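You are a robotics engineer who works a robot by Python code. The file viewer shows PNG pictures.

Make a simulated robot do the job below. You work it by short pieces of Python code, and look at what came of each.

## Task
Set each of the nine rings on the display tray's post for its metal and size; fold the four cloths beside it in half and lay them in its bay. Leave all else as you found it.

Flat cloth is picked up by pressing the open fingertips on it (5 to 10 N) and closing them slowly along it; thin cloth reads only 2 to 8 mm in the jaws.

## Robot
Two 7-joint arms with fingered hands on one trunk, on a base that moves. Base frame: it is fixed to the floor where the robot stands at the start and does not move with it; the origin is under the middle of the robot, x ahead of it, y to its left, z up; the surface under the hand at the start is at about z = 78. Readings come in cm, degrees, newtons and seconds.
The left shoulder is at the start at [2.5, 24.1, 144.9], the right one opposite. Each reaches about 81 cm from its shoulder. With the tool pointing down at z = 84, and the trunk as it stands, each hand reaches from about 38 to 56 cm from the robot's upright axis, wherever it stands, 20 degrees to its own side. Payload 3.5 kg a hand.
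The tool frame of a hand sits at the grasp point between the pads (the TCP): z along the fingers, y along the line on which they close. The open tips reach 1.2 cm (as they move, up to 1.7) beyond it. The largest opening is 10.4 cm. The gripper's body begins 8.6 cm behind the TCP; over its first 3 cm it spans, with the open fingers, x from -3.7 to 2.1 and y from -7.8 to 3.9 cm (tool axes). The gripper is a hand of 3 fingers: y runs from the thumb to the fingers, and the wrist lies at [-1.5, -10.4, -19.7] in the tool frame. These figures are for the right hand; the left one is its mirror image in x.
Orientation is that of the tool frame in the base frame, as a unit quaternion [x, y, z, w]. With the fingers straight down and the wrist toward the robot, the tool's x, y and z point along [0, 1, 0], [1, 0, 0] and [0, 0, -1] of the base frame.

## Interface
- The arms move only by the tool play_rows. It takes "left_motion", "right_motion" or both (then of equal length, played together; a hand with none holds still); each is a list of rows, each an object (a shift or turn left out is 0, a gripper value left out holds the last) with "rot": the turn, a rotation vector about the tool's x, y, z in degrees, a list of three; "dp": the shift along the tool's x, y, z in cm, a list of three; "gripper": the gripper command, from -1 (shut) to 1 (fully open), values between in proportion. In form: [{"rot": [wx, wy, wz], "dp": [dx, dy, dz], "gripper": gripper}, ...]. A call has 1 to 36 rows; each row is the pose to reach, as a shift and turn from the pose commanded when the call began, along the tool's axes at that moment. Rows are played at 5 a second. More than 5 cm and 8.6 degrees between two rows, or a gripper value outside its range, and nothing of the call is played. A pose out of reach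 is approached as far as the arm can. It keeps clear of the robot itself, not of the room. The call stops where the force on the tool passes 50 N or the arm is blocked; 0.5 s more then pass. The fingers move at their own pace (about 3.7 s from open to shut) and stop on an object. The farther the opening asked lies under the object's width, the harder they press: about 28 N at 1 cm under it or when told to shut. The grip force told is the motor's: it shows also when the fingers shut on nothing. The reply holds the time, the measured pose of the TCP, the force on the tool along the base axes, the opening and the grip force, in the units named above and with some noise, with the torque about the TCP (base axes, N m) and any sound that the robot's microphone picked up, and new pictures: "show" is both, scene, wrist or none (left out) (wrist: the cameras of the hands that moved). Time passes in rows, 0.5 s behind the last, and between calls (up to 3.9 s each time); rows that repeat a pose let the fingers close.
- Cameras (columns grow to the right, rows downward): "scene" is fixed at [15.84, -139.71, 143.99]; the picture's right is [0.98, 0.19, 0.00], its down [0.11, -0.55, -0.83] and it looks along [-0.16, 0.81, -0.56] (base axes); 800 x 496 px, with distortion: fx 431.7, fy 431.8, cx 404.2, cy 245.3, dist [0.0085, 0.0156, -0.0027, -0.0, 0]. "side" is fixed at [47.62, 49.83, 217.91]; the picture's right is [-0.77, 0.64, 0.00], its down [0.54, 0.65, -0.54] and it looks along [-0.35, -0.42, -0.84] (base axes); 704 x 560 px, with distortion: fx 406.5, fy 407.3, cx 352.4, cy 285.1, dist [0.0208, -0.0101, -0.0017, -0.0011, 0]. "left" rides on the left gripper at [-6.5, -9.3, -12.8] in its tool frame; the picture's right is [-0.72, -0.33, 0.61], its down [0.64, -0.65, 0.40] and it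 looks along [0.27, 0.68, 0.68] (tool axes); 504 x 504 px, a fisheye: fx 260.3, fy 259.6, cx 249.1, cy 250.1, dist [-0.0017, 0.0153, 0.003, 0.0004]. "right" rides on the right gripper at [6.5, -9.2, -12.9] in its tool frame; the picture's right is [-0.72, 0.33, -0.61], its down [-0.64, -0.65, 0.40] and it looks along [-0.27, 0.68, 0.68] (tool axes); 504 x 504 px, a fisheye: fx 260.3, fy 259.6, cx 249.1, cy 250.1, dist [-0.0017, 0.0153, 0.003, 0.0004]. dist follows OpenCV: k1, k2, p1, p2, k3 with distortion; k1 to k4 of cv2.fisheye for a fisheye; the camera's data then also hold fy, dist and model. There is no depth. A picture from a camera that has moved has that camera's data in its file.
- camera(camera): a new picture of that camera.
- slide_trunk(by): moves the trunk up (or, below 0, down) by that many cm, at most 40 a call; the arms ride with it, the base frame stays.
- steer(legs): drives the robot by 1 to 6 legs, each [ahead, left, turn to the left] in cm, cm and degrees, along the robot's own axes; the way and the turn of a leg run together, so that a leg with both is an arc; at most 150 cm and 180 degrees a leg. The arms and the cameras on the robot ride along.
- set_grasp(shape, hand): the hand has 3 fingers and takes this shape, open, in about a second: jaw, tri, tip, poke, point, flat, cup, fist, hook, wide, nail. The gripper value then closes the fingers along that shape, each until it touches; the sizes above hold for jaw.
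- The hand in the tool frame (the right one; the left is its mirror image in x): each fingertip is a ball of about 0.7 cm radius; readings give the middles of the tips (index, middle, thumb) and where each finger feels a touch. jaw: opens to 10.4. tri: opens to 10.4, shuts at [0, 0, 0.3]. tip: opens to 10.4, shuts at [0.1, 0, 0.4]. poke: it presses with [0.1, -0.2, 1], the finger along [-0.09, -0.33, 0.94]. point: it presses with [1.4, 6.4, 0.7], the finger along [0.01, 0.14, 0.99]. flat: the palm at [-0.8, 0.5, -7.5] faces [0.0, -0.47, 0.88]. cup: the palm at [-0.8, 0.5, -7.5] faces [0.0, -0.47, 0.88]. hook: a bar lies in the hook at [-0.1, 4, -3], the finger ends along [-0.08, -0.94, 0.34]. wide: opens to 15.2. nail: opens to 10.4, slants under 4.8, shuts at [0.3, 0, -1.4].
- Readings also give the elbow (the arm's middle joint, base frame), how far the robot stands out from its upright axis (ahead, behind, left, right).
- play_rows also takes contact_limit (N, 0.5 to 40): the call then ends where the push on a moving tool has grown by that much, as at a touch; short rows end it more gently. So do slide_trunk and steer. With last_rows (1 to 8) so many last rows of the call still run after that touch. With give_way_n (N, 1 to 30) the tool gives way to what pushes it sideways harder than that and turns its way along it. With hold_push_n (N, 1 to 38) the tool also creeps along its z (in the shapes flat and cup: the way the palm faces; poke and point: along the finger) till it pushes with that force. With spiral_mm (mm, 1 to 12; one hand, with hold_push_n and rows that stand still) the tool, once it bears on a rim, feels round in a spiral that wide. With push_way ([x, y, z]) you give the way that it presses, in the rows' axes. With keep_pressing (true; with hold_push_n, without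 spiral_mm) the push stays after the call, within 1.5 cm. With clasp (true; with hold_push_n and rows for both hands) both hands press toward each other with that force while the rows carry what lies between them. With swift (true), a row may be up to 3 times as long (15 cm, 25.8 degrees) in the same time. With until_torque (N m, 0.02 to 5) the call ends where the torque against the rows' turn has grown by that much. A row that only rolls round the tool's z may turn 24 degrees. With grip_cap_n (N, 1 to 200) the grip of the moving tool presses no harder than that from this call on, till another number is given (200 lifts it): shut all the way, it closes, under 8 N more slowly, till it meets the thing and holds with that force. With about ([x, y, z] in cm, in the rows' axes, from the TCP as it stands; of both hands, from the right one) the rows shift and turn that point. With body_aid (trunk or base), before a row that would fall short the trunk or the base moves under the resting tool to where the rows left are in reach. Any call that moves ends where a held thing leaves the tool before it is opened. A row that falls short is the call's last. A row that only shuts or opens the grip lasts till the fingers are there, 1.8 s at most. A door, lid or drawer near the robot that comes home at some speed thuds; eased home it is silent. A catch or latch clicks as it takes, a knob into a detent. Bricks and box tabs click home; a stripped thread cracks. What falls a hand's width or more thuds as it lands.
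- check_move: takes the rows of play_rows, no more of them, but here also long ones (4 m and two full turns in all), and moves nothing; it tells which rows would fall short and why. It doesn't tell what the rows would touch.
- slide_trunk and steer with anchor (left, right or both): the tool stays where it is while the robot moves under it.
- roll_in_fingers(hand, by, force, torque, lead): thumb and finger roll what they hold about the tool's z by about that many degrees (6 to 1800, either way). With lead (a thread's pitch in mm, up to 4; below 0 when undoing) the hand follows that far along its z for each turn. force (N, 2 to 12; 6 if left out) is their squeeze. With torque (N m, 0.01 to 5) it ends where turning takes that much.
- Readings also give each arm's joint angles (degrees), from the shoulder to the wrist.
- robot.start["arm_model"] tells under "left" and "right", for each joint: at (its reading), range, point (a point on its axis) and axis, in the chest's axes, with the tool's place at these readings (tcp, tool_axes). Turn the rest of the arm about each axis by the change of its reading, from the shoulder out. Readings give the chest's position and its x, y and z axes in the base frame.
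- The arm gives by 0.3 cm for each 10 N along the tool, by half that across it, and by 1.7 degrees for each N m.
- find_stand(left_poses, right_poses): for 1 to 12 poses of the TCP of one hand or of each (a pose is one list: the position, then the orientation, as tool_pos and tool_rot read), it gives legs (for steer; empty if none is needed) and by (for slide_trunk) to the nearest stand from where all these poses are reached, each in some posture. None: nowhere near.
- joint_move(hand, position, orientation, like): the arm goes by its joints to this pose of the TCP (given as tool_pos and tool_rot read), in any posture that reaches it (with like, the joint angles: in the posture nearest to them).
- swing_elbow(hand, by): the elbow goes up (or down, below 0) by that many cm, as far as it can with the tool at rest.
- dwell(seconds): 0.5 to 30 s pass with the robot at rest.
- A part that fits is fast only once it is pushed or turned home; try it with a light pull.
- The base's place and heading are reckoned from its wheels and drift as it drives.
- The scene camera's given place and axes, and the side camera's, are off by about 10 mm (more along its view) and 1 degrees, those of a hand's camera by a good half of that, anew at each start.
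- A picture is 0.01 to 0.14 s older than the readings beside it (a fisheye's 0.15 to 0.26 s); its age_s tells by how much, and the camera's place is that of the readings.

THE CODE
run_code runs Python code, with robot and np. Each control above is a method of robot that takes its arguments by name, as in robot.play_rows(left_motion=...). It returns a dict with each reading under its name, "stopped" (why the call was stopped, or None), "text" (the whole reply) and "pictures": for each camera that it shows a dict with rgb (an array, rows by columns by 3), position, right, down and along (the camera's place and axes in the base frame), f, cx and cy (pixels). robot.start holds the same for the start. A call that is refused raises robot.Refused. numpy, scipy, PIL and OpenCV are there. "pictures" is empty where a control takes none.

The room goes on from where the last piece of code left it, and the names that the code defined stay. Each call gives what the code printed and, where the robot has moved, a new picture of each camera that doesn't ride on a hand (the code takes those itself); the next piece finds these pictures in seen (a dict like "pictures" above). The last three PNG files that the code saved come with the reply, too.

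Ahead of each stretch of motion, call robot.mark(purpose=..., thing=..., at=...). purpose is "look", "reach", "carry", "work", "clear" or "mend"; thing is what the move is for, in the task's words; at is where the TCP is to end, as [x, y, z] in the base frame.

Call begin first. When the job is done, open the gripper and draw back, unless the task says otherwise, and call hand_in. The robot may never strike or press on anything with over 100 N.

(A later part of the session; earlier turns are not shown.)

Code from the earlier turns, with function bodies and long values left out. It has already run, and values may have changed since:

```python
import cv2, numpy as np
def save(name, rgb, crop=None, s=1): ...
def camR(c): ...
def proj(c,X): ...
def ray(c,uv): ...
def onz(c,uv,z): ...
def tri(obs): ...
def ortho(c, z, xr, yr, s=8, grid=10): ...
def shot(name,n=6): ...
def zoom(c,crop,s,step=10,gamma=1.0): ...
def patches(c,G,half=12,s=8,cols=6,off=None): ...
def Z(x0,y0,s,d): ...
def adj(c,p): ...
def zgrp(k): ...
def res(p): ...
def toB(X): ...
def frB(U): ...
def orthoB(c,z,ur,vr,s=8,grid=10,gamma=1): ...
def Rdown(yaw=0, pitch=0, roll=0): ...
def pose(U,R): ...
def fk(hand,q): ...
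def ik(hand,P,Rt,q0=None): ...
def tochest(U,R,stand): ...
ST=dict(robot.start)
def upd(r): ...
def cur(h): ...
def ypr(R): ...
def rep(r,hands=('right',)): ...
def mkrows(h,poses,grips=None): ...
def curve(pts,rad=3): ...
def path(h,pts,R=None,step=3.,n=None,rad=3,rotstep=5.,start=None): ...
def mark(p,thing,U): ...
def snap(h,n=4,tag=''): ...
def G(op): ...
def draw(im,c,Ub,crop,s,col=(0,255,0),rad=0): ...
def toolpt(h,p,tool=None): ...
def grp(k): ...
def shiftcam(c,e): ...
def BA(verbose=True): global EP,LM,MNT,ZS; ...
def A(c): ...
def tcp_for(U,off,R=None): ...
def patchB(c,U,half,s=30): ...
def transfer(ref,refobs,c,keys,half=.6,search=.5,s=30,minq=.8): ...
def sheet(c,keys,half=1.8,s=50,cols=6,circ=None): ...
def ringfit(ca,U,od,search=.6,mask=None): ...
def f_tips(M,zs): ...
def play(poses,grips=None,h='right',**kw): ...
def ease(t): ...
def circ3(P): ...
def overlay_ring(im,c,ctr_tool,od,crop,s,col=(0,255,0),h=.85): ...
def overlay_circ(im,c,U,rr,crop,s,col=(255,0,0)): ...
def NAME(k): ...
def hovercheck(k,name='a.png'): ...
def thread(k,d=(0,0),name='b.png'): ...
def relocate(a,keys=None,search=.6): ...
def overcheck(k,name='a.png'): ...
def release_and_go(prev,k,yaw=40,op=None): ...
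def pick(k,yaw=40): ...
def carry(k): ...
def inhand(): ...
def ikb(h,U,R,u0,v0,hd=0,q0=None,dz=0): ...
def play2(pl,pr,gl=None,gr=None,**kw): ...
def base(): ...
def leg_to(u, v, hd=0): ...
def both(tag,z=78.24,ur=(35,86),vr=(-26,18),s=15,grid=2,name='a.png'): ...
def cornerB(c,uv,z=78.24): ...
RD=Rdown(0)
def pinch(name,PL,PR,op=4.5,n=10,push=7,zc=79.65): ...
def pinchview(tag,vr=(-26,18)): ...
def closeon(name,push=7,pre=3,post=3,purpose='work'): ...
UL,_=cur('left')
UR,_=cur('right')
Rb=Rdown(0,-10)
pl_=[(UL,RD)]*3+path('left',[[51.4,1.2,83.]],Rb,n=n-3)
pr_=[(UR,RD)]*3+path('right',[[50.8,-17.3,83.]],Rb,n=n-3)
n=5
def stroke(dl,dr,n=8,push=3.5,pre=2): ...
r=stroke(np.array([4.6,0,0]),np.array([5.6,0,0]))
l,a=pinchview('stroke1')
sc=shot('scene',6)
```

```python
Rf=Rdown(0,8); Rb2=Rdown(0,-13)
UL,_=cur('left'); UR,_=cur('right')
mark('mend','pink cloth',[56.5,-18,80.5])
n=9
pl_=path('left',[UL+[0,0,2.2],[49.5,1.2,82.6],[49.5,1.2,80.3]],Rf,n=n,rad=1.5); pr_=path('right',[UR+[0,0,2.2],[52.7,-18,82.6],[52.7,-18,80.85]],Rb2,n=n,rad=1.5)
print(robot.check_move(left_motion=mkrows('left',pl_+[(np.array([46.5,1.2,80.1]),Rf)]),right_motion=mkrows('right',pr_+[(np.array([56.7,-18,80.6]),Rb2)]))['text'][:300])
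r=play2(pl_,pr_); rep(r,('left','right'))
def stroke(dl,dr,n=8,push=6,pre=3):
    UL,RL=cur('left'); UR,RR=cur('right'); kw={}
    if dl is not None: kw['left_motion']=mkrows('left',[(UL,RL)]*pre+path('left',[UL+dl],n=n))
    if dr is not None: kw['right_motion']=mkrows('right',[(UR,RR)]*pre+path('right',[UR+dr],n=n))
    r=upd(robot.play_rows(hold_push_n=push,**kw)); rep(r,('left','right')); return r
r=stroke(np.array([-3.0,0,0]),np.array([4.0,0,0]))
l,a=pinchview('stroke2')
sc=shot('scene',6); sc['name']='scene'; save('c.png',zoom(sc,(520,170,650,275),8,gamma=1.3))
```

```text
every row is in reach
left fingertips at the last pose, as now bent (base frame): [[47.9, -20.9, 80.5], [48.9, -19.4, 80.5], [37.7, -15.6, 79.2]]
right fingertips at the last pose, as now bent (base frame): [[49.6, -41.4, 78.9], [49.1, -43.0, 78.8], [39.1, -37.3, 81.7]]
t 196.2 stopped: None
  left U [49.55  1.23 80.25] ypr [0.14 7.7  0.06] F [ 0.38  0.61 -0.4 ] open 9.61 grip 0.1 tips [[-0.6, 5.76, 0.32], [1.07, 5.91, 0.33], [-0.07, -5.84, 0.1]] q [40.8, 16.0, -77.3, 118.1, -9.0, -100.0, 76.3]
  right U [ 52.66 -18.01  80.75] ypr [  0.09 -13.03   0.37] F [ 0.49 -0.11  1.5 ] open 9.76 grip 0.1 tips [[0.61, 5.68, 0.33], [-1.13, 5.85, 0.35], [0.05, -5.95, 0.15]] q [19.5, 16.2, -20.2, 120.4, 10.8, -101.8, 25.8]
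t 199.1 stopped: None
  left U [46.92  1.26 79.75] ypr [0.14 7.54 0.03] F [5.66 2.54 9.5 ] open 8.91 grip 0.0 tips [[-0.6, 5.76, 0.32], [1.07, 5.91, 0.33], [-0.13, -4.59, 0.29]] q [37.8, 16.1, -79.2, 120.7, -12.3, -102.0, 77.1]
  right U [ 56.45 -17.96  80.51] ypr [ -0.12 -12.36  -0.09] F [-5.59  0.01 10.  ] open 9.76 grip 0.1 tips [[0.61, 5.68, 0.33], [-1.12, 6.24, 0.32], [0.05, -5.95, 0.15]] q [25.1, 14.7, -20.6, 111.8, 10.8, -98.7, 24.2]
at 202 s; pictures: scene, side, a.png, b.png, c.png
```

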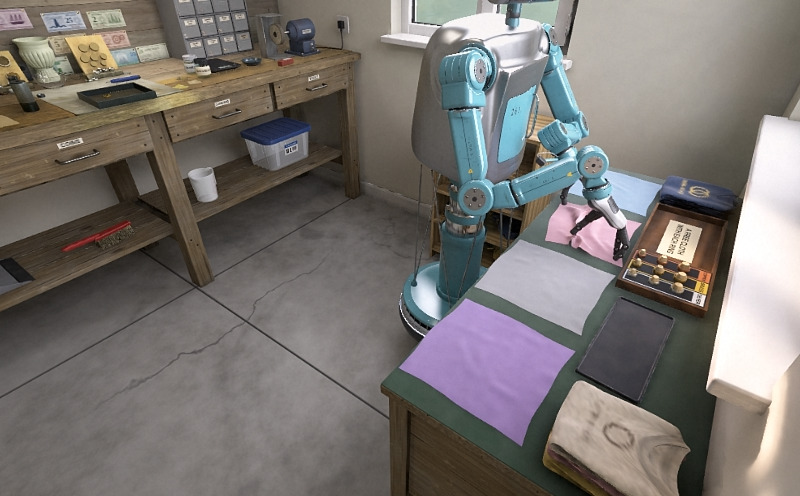

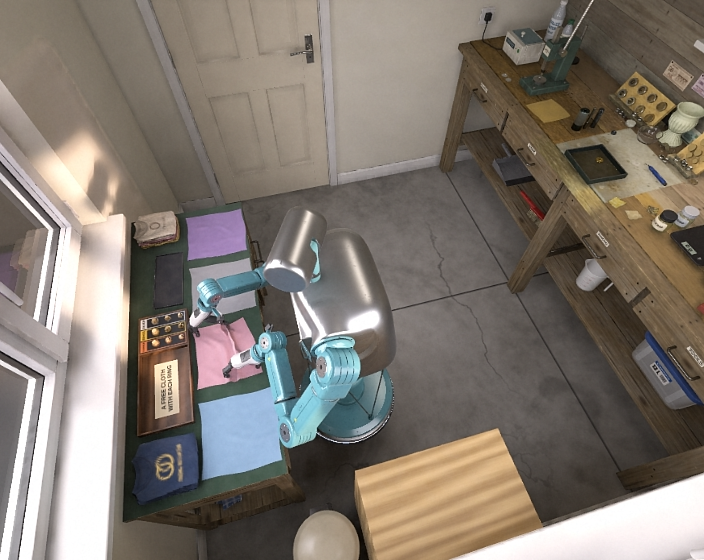

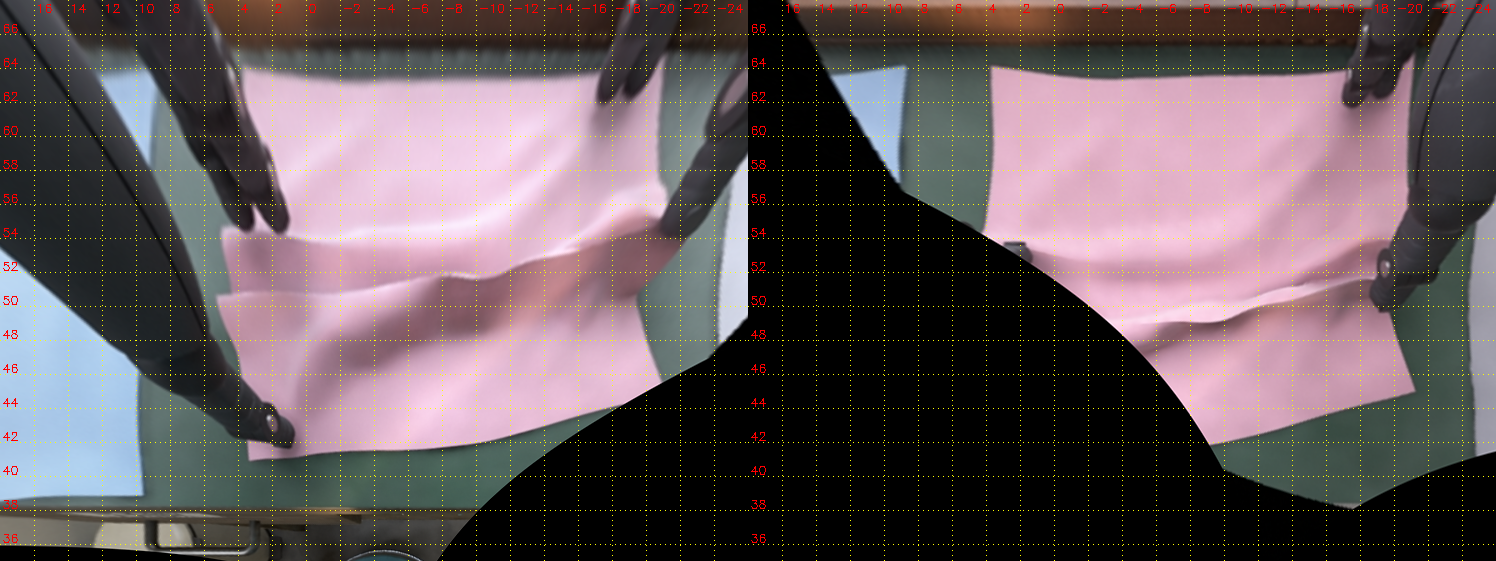

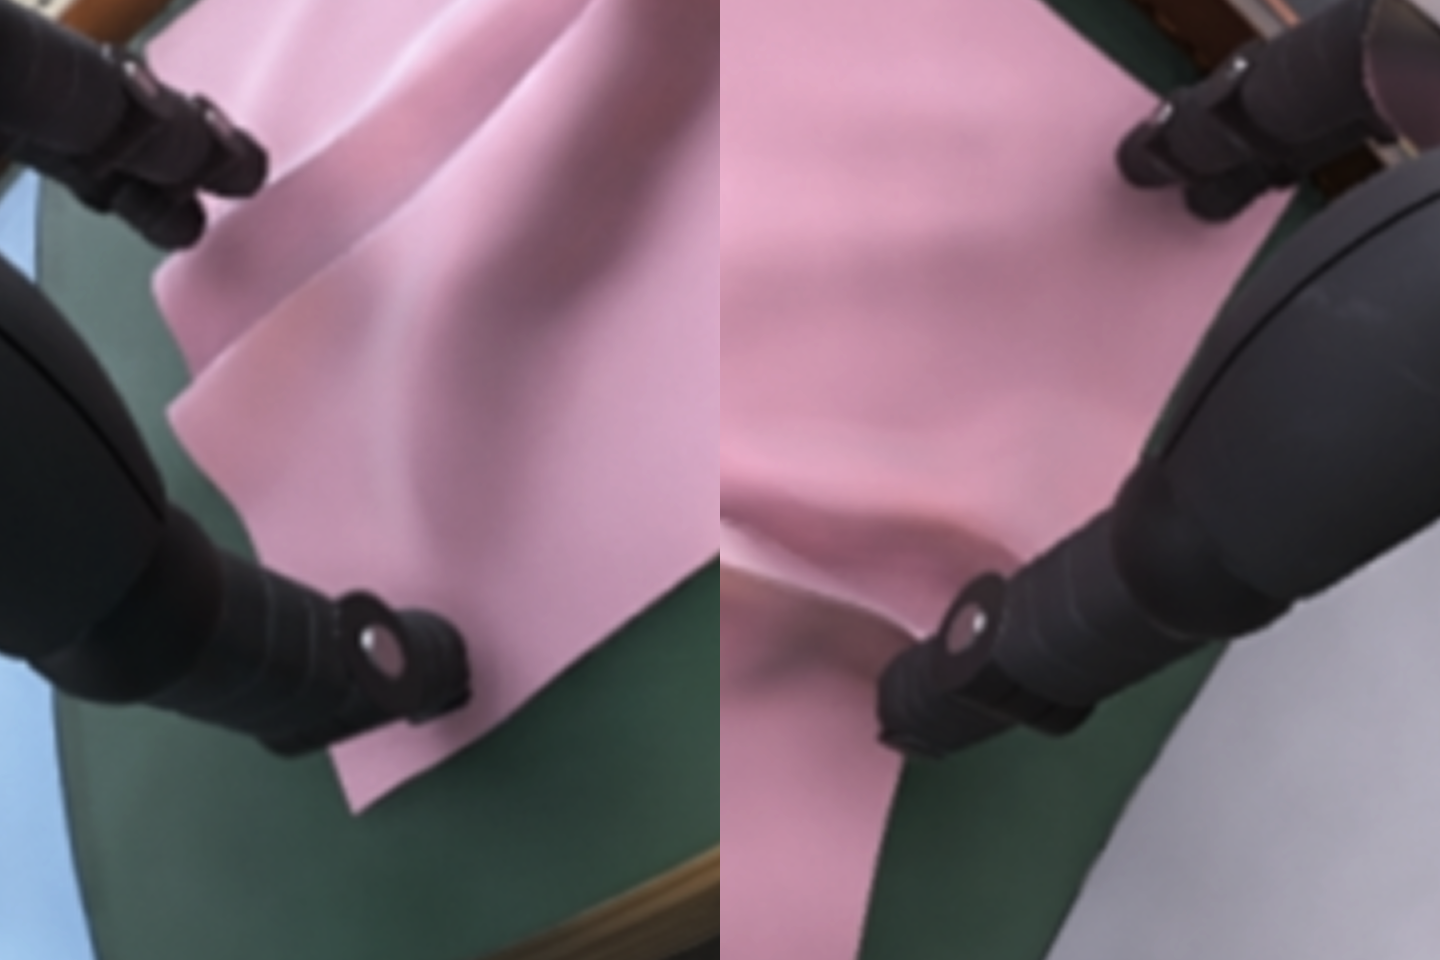

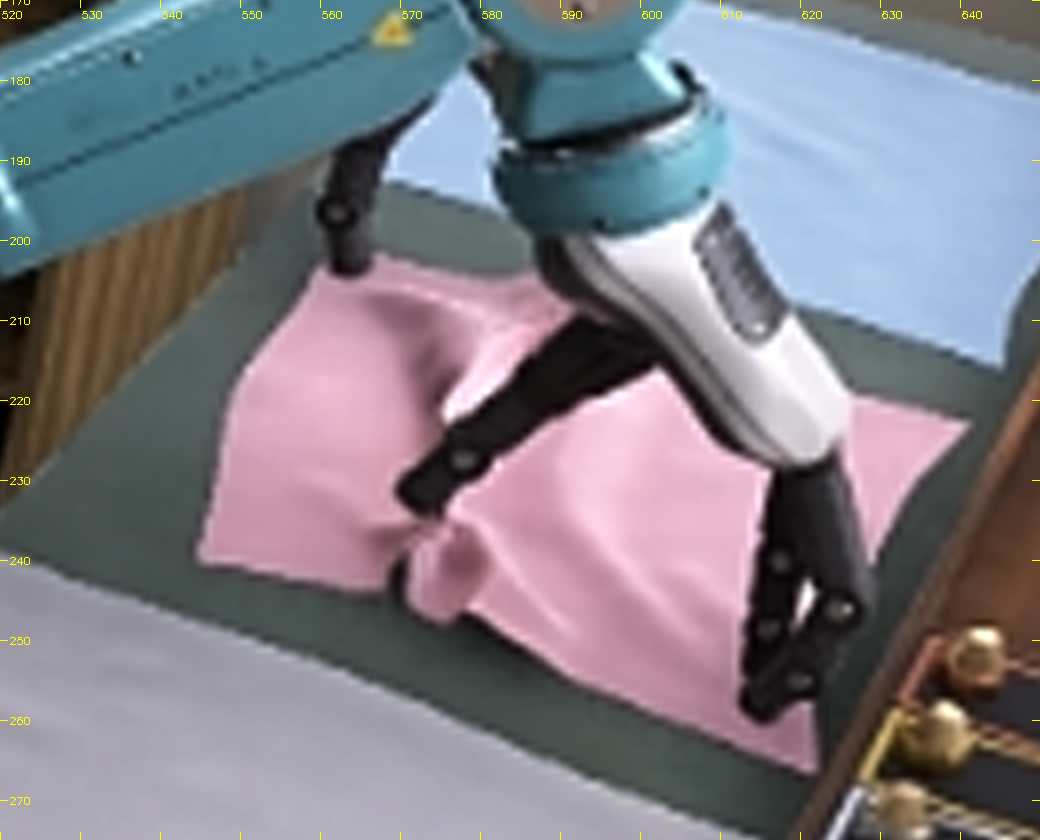

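```python
UL,RL=cur('left'); UR,_=cur('right'); Rf=Rdown(0,7)
mark('mend','pink cloth',[45.7,-17.5,80])
n=9
pr_=path('right',[UR+[0,0,2.6],[52.2,-17.5,83],[52.2,-17.5,80.2]],Rf,n=n,rad=1.5)
for pit in (7.5,5,3):
    print(pit,robot.check_move(left_motion=mkrows('left',[(np.array([44.7,1.2,79.7]),Rdown(0,pit))]))['text'][:160])
print(robot.check_move(right_motion=mkrows('right',pr_+[(np.array([45.7,-17.5,79.8]),Rf)]))['text'][:200])
r=play(pr_); rep(r)
```

```text
7.5 left hand would fall short: row 1 (row 1: the arm would meet the robot's body; short by 0.6 cm and 0.0 degrees; the last pose is in reach with the trunk moved b
5 every row is in reach
left fingertips at the last pose, as now bent (base frame): [[46.0, -20.1, 79.4], [46.9, -18.6, 79.3], [36.9, -15.4, 78.5]]
3 every row is in reach
left fingertips at the last pose, as now bent (base frame): [[46.0, -20.1, 79.2], [46.9, -18.6, 79.1], [36.9, -15.4, 78.6]]
every row is in reach
right fingertips at the last pose, as now bent (base frame): [[40.0, -36.6, 79.9], [39.6, -38.2, 79.9], [29.3, -32.4, 78.8]]
t 204.5 stopped: None
  right U [ 52.27 -17.57  79.99] ypr [0.22 6.13 0.39] F [0.52 0.56 1.4 ] open 9.76 grip 0.1 tips [[0.61, 5.68, 0.33], [-1.11, 5.99, 0.38], [0.05, -5.95, 0.15]] q [4.7, 20.1, -23.1, 129.3, -3.7, -78.8, 30.6]
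at 205 s; pictures: scene, side
```

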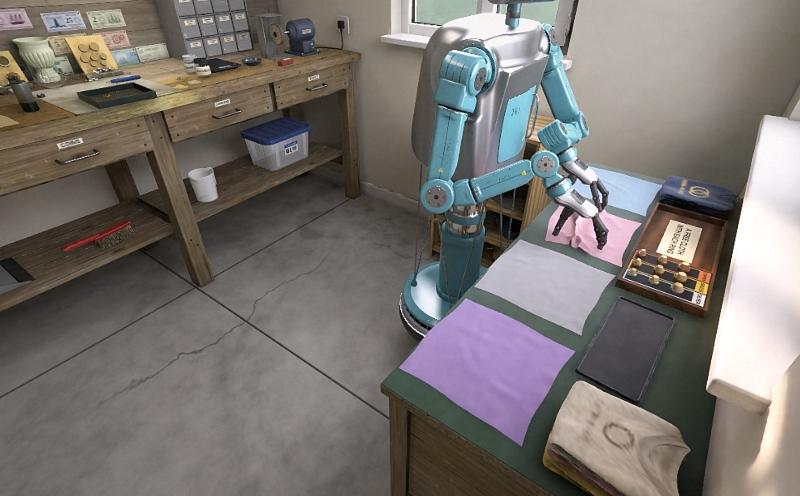

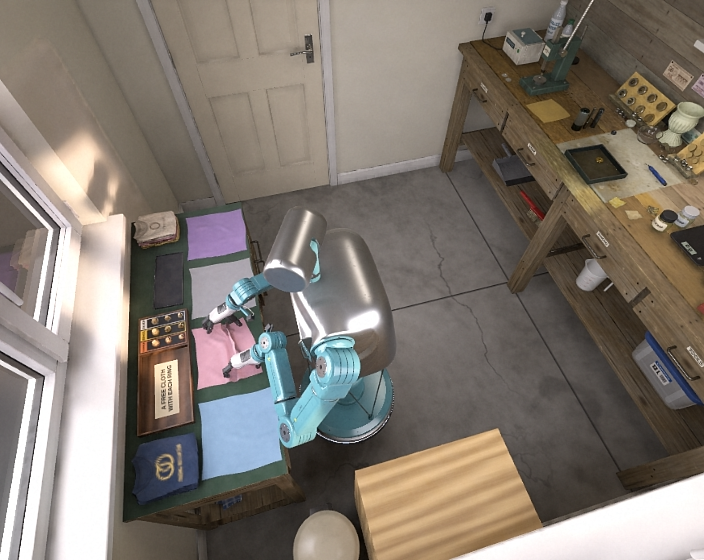

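```python
UL,RL=cur('left'); UR,RR=cur('right'); n=9
pl_=[(UL,RL)]*2+path('left',[UL+[-2.1,0,-.1]],Rdown(0,5),n=n); pr_=[(UR,RR)]*2+path('right',[UR+[-6.4,0,0]],n=n)
r=play2(pl_,pr_,hold_push_n=5); rep(r,('left','right'))
l,a=pinchview('stroke3')
sc=shot('scene',6); sc['name']='scene'; save('c.png',zoom(sc,(510,170,650,275),8,gamma=1.3))
```

```text
t 209.4 stopped: None
  left U [44.8   1.21 79.58] ypr [ 0.19  5.34 -0.19] F [5.05 0.96 5.6 ] open 8.94 grip 0.0 tips [[-0.6, 5.76, 0.32], [1.07, 5.91, 0.33], [-0.44, -4.78, 0.3]] q [35.9, 15.8, -79.7, 122.9, -12.7, -104.6, 77.2]
  right U [ 45.95 -17.5   79.36] ypr [0.16 5.72 0.39] F [0.23 0.21 3.1 ] open 9.79 grip 0.0 tips [[0.61, 5.68, 0.33], [-1.11, 5.99, 0.38], [0.03, -6.2, -0.08]] q [-7.7, 22.4, -24.1, 138.3, -9.6, -76.9, 33.0]
at 212 s; pictures: scene, side, a.png, b.png, c.png
```

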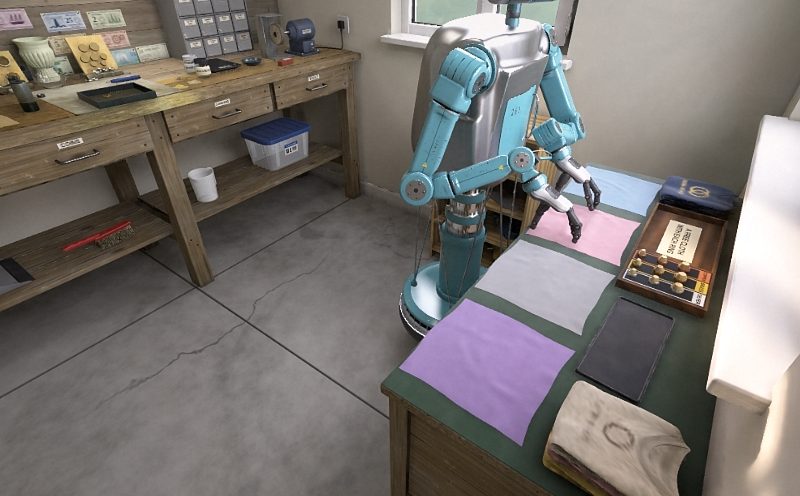

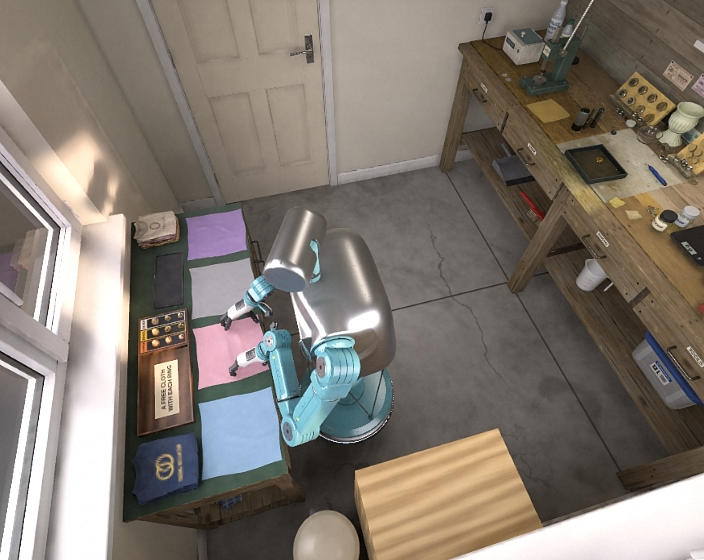

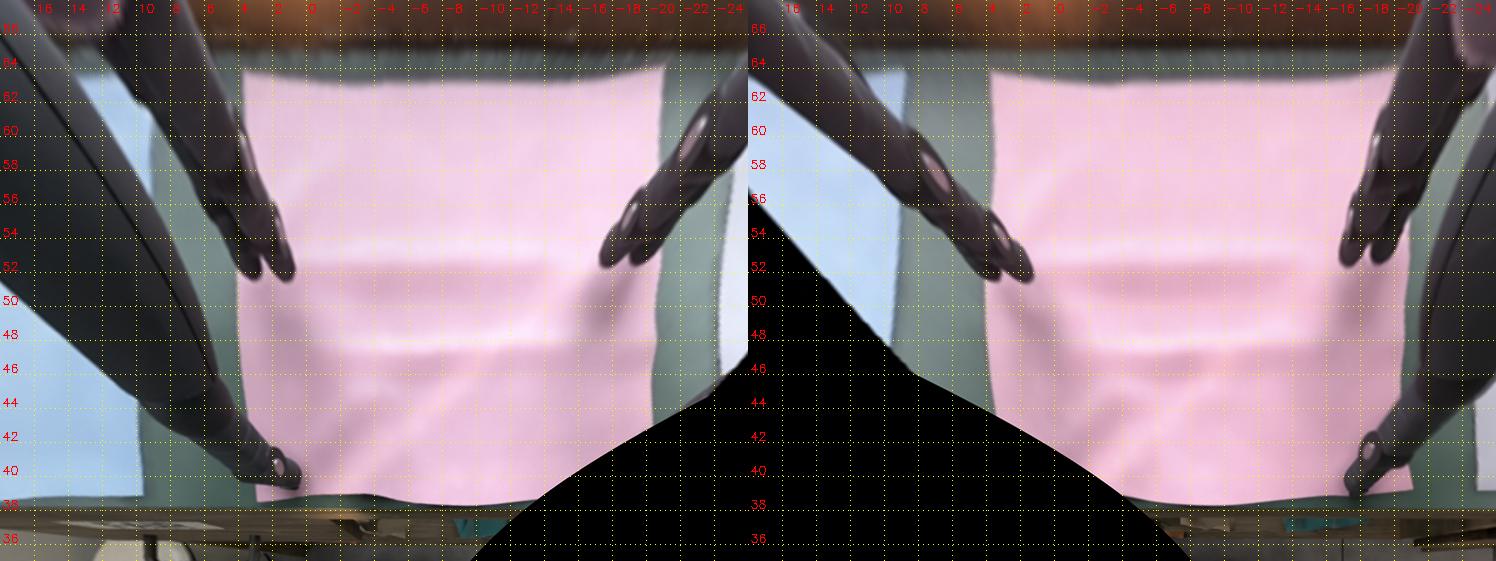

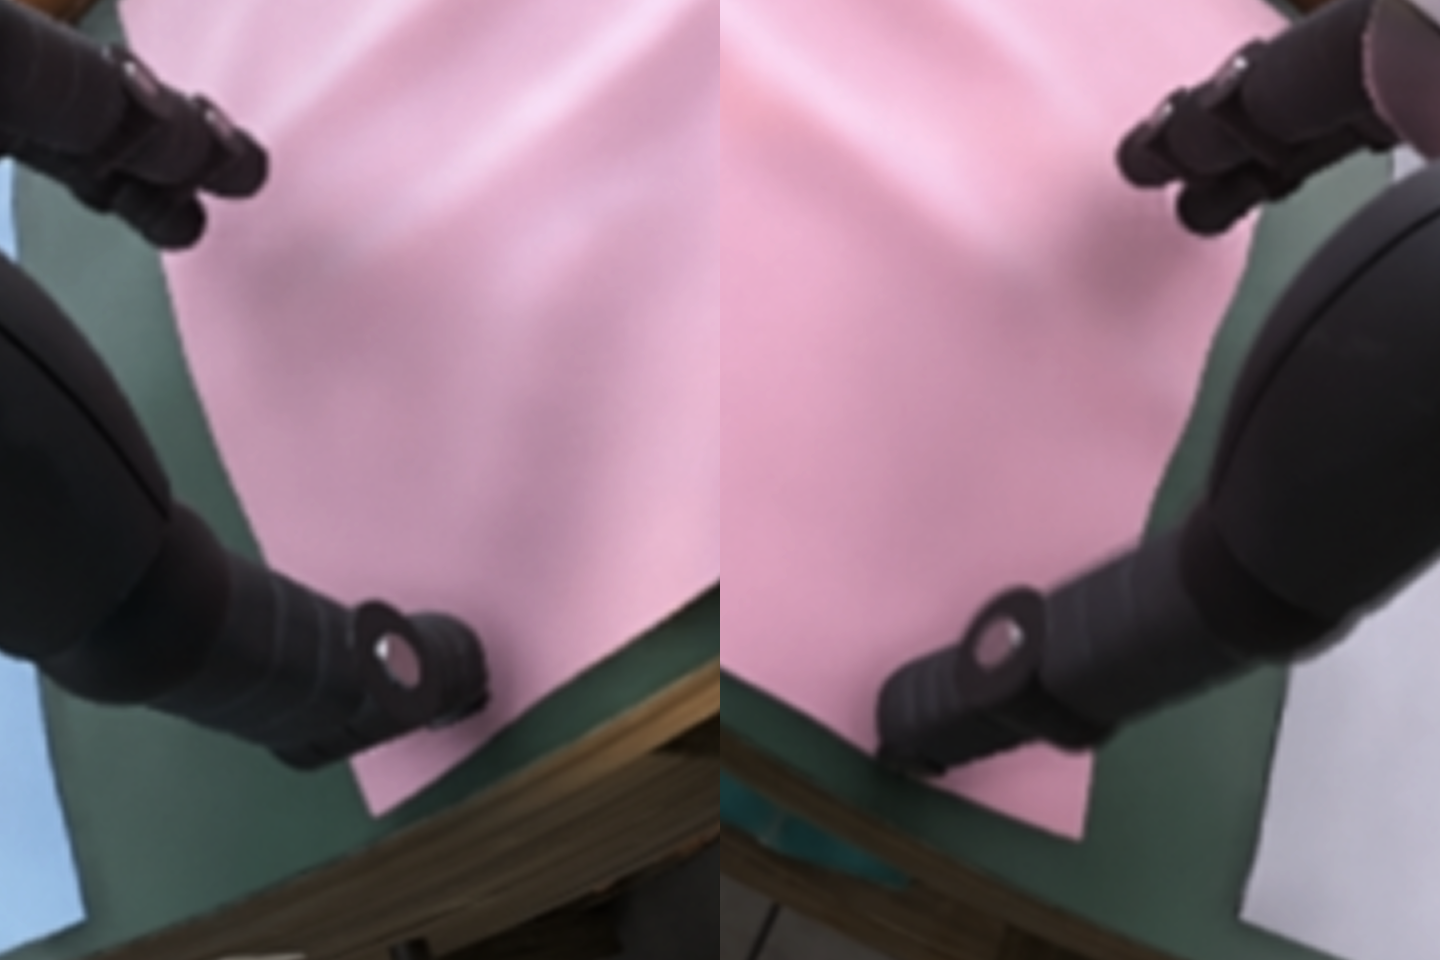

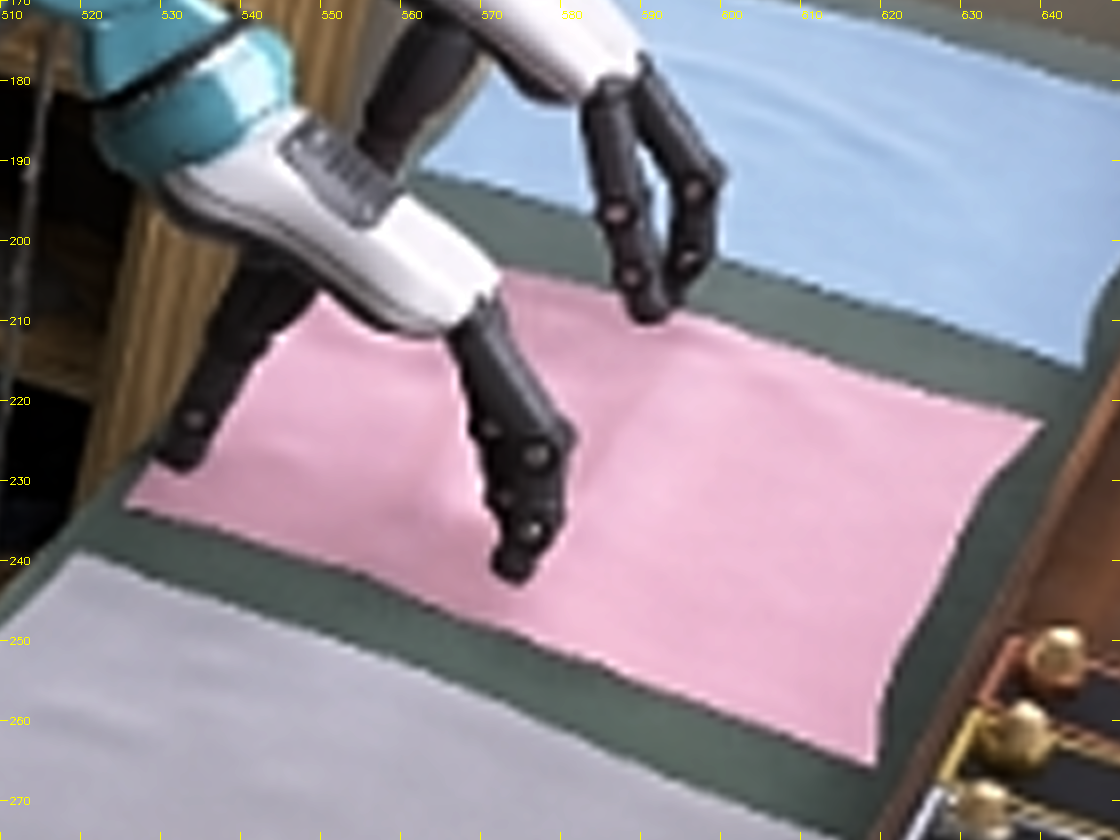

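```python
UL,RL=cur('left'); UR,RR=cur('right'); n=12
PL,PR=(51.1,1.5),(51.2,-18.2)
mark('mend','pink cloth',[*PR,79.3])
pl_=path('left',[UL+[.3,0,2.6],[*PL,82.2],[*PL,79.7]],RD,n=n,rad=1.5); pr_=path('right',[UR+[.3,0,2.6],[*PR,82.2],[*PR,79.7]],RD,n=n,rad=1.5)
g=[None]*3+[G(4.7)]*(n-3)
r=play2(pl_,pr_,g,g); rep(r,('left','right'))
if abs(ST['left_opening']-4.7)<.6 and abs(ST['right_opening']-4.7)<.6:
    r=closeon('pink cloth',post=6)
l,a=pinchview('pinch5')
sc=shot('scene',6); sc['name']='scene'; save('c.png',zoom(sc,(510,170,650,275),8,gamma=1.3))
```

```text
t 215.2 stopped: None
  left U [50.94  1.49 79.37] ypr [ 0.12  0.1  -0.06] F [ 0.02  0.45 -0.6 ] open 4.69 grip 0.0 tips [[-0.68, 3.12, 0.47], [1.14, 2.99, 0.37], [-0.06, -3.09, 0.27]] q [40.3, 14.8, -69.8, 113.6, -0.2, -98.0, 70.8]
  right U [ 51.26 -18.24  79.67] ypr [ 0.12  0.74 -0.34] F [0.59 1.36 0.9 ] open 4.66 grip 0.0 tips [[0.61, 3.0, 0.36], [-1.11, 3.14, 0.39], [0.02, -3.06, 0.28]] q [6.0, 19.2, -21.4, 129.1, -0.2, -85.1, 28.0]
t 220.2 stopped: None
  left U [51.11  1.45 79.18] ypr [0.12 0.48 0.1 ] F [ 4.57 -0.91  7.2 ] open 0.27 grip 12.0 tips [[-0.65, 0.48, 0.36], [1.18, 0.4, 0.42], [-0.15, -0.91, 0.21]] q [40.1, 14.6, -69.8, 113.0, -0.8, -97.5, 70.6]
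  right U [ 51.29 -18.17  79.15] ypr [ 0.12  0.8  -0.24] F [0.79 1.67 7.5 ] open 0.0 grip 12.0 tips [[0.69, -0.36, 0.15], [-1.15, -0.06, 0.31], [0.08, -1.21, 0.2]] q [5.5, 19.2, -21.5, 128.3, -0.5, -83.8, 28.1]
None None [2.83, -1.04, 6.56] [0.25, 0.53, 5.71]
at 220 s; pictures: scene, side, a.png, b.png, c.png
```

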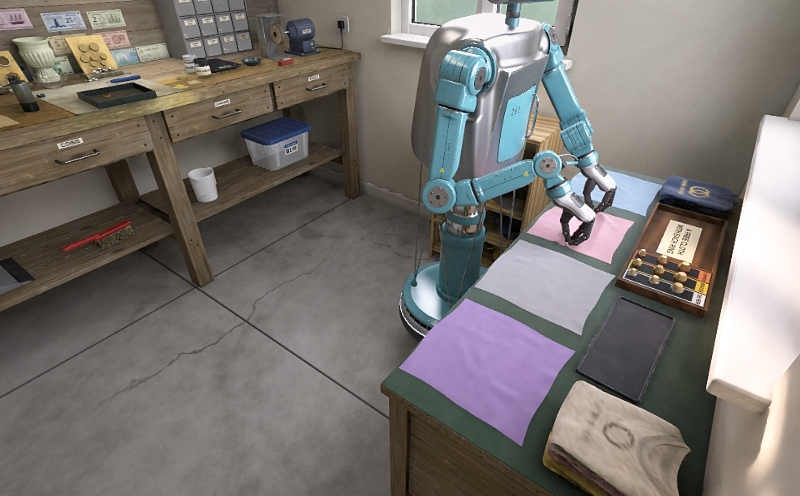

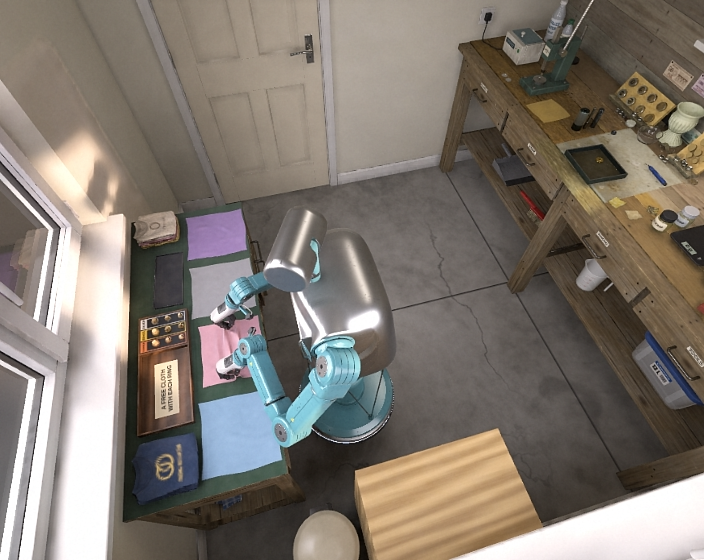

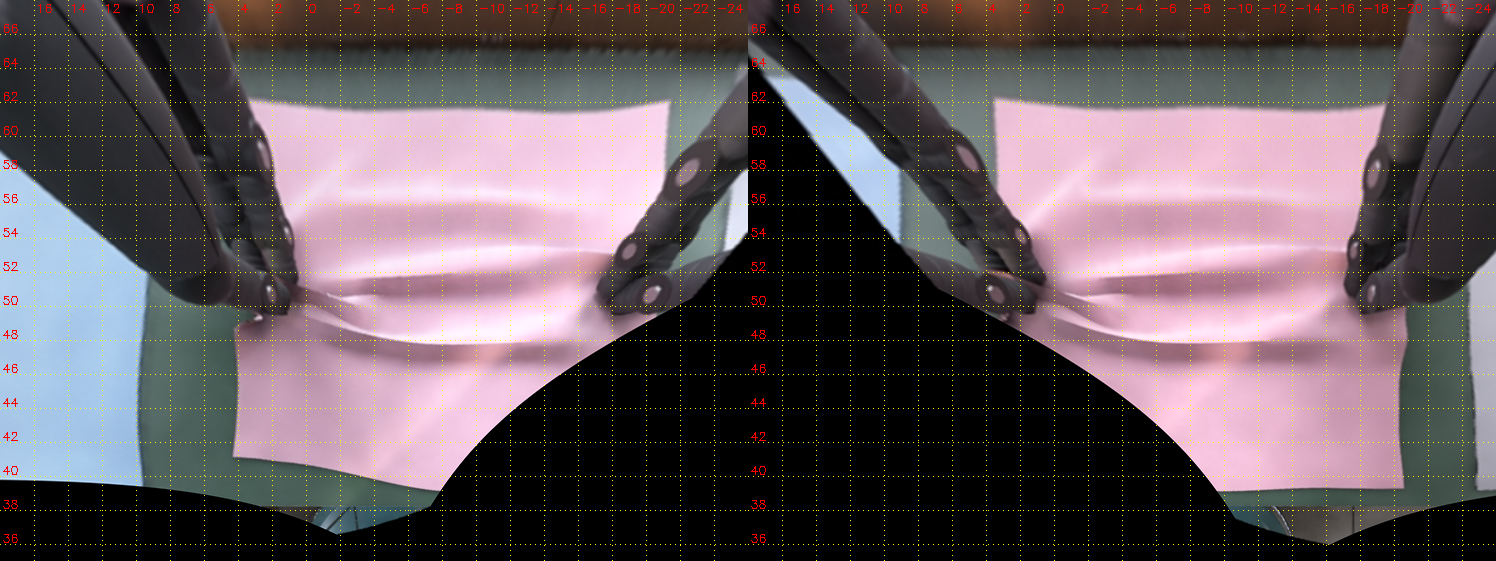

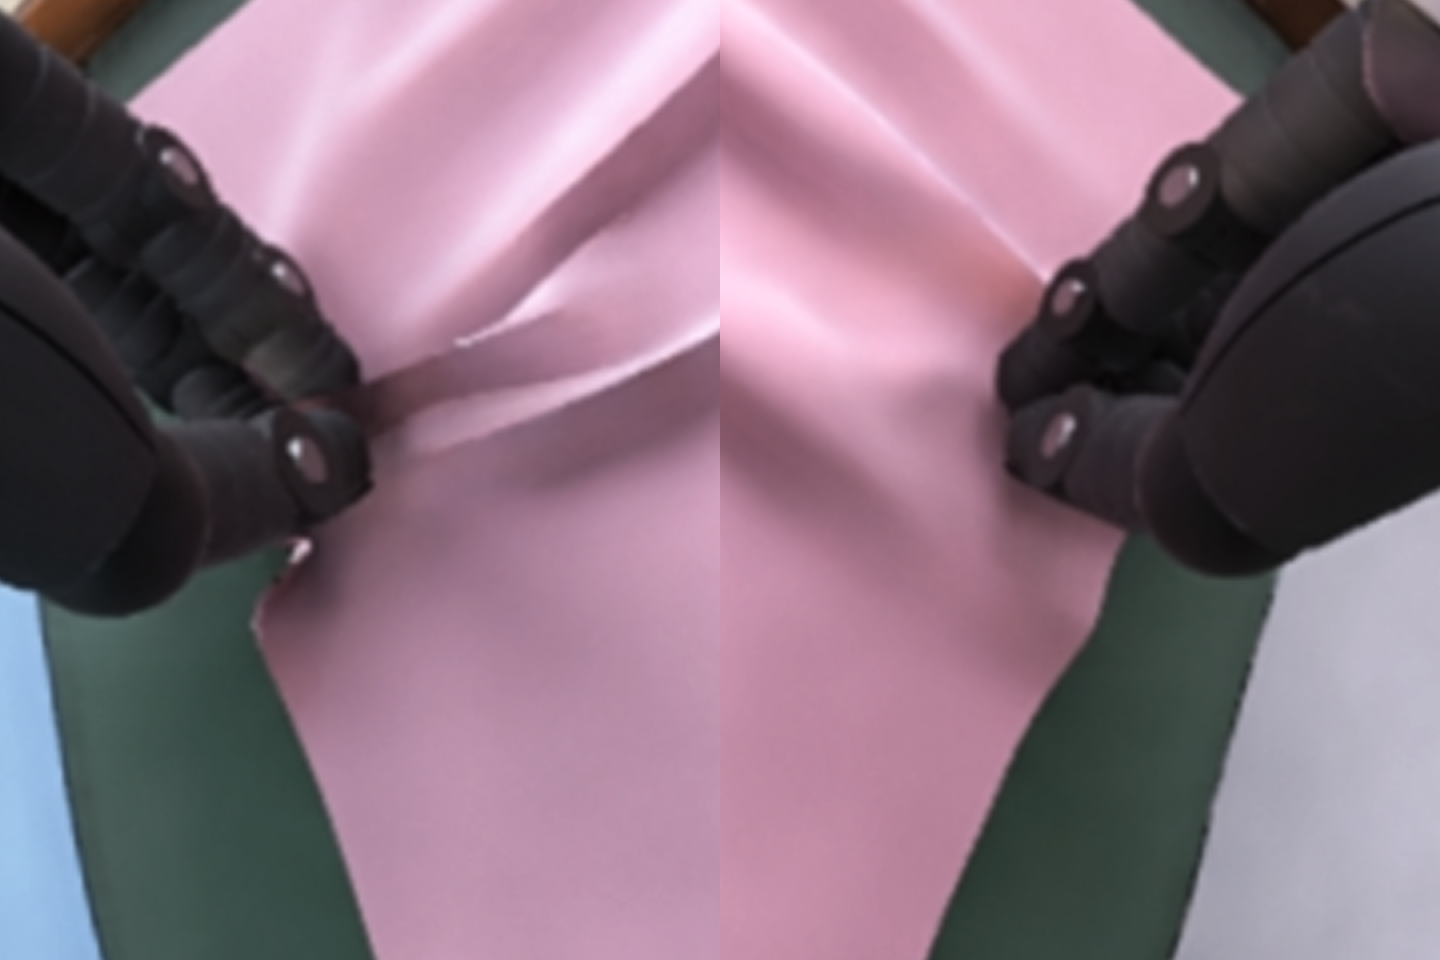

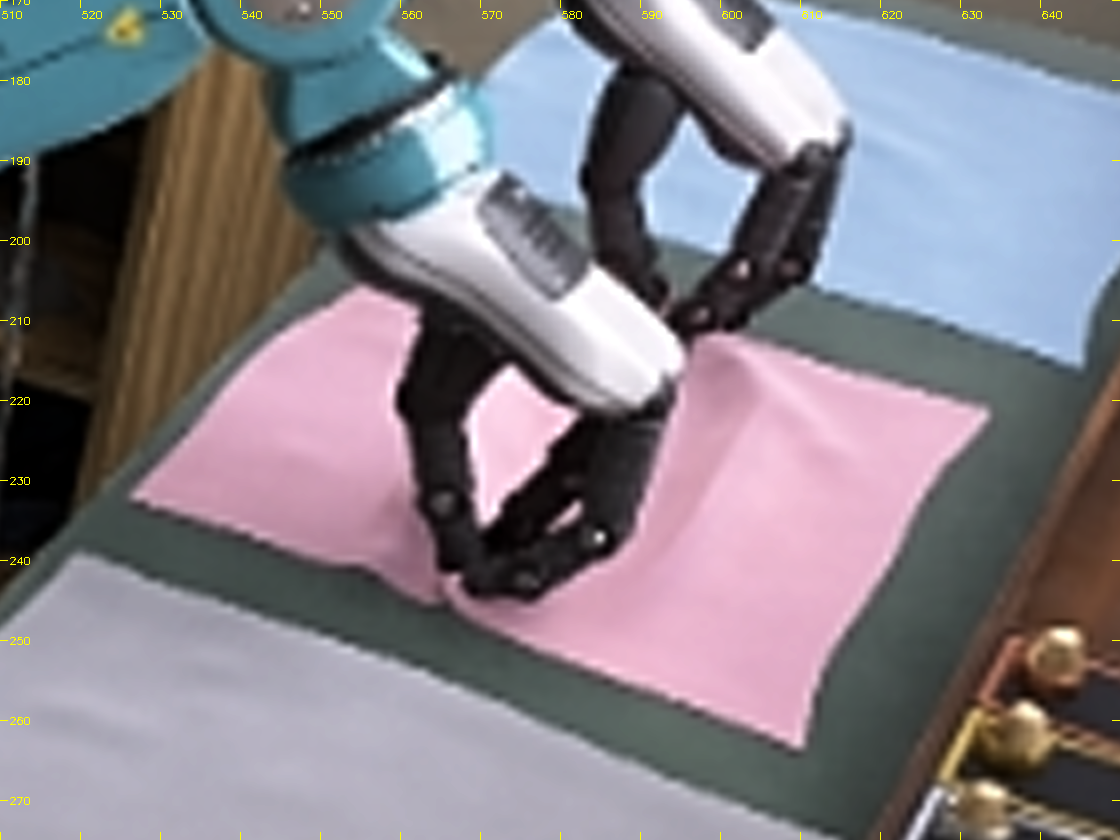

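```python
def lift(name,z=82.5,n=6):
    UL,_=cur('left'); UR,_=cur('right')
    mark('work',name,[UR[0],UR[1],91])
    r=play2(path('left',[[UL[0],UL[1],z]],RD,n=n),path('right',[[UR[0],UR[1],z]],RD,n=n)); rep(r,('left','right'))
    return r
def look3(tag,crop=(510,170,650,275)):
    a=snap('right',tag=tag); l=snap('left',tag=tag); save('b.png',np.hstack([l['rgb'],a['rgb']]),s=1.7)
    sc=shot('scene',6); sc['name']='scene'; save('c.png',zoom(sc,crop,1100/(crop[2]-crop[0]),gamma=1.2))
    return l,a,sc
r=lift('pink cloth'); l,a,sc=look3('lift')
```

```text
t 221.7 stopped: stopped in row 5 (right hand): the held thing left the tool; the commanded pose is now the measured one
  left U [50.9   1.46 81.66] ypr [-0.04 -0.25  0.03] F [ 0.37  0.39 -1.2 ] open 0.03 grip 11.8 tips [[-0.57, 0.26, 0.26], [1.11, 0.07, 0.21], [-0.2, -0.96, 0.22]] q [41.4, 13.8, -67.7, 116.2, 1.5, -102.1, 69.0]
  right U [ 51.2  -18.23  81.86] ypr [-0.04 -0.13  0.22] F [ 0.17 -0.14  0.7 ] open 0.07 grip 3.7 tips [[0.49, -0.05, 0.31], [-1.08, -0.06, 0.14], [-0.12, -0.92, 0.08]] q [8.5, 18.6, -20.3, 131.8, 2.1, -90.9, 27.1]
at 222 s; pictures: scene, side, b.png, c.png
```

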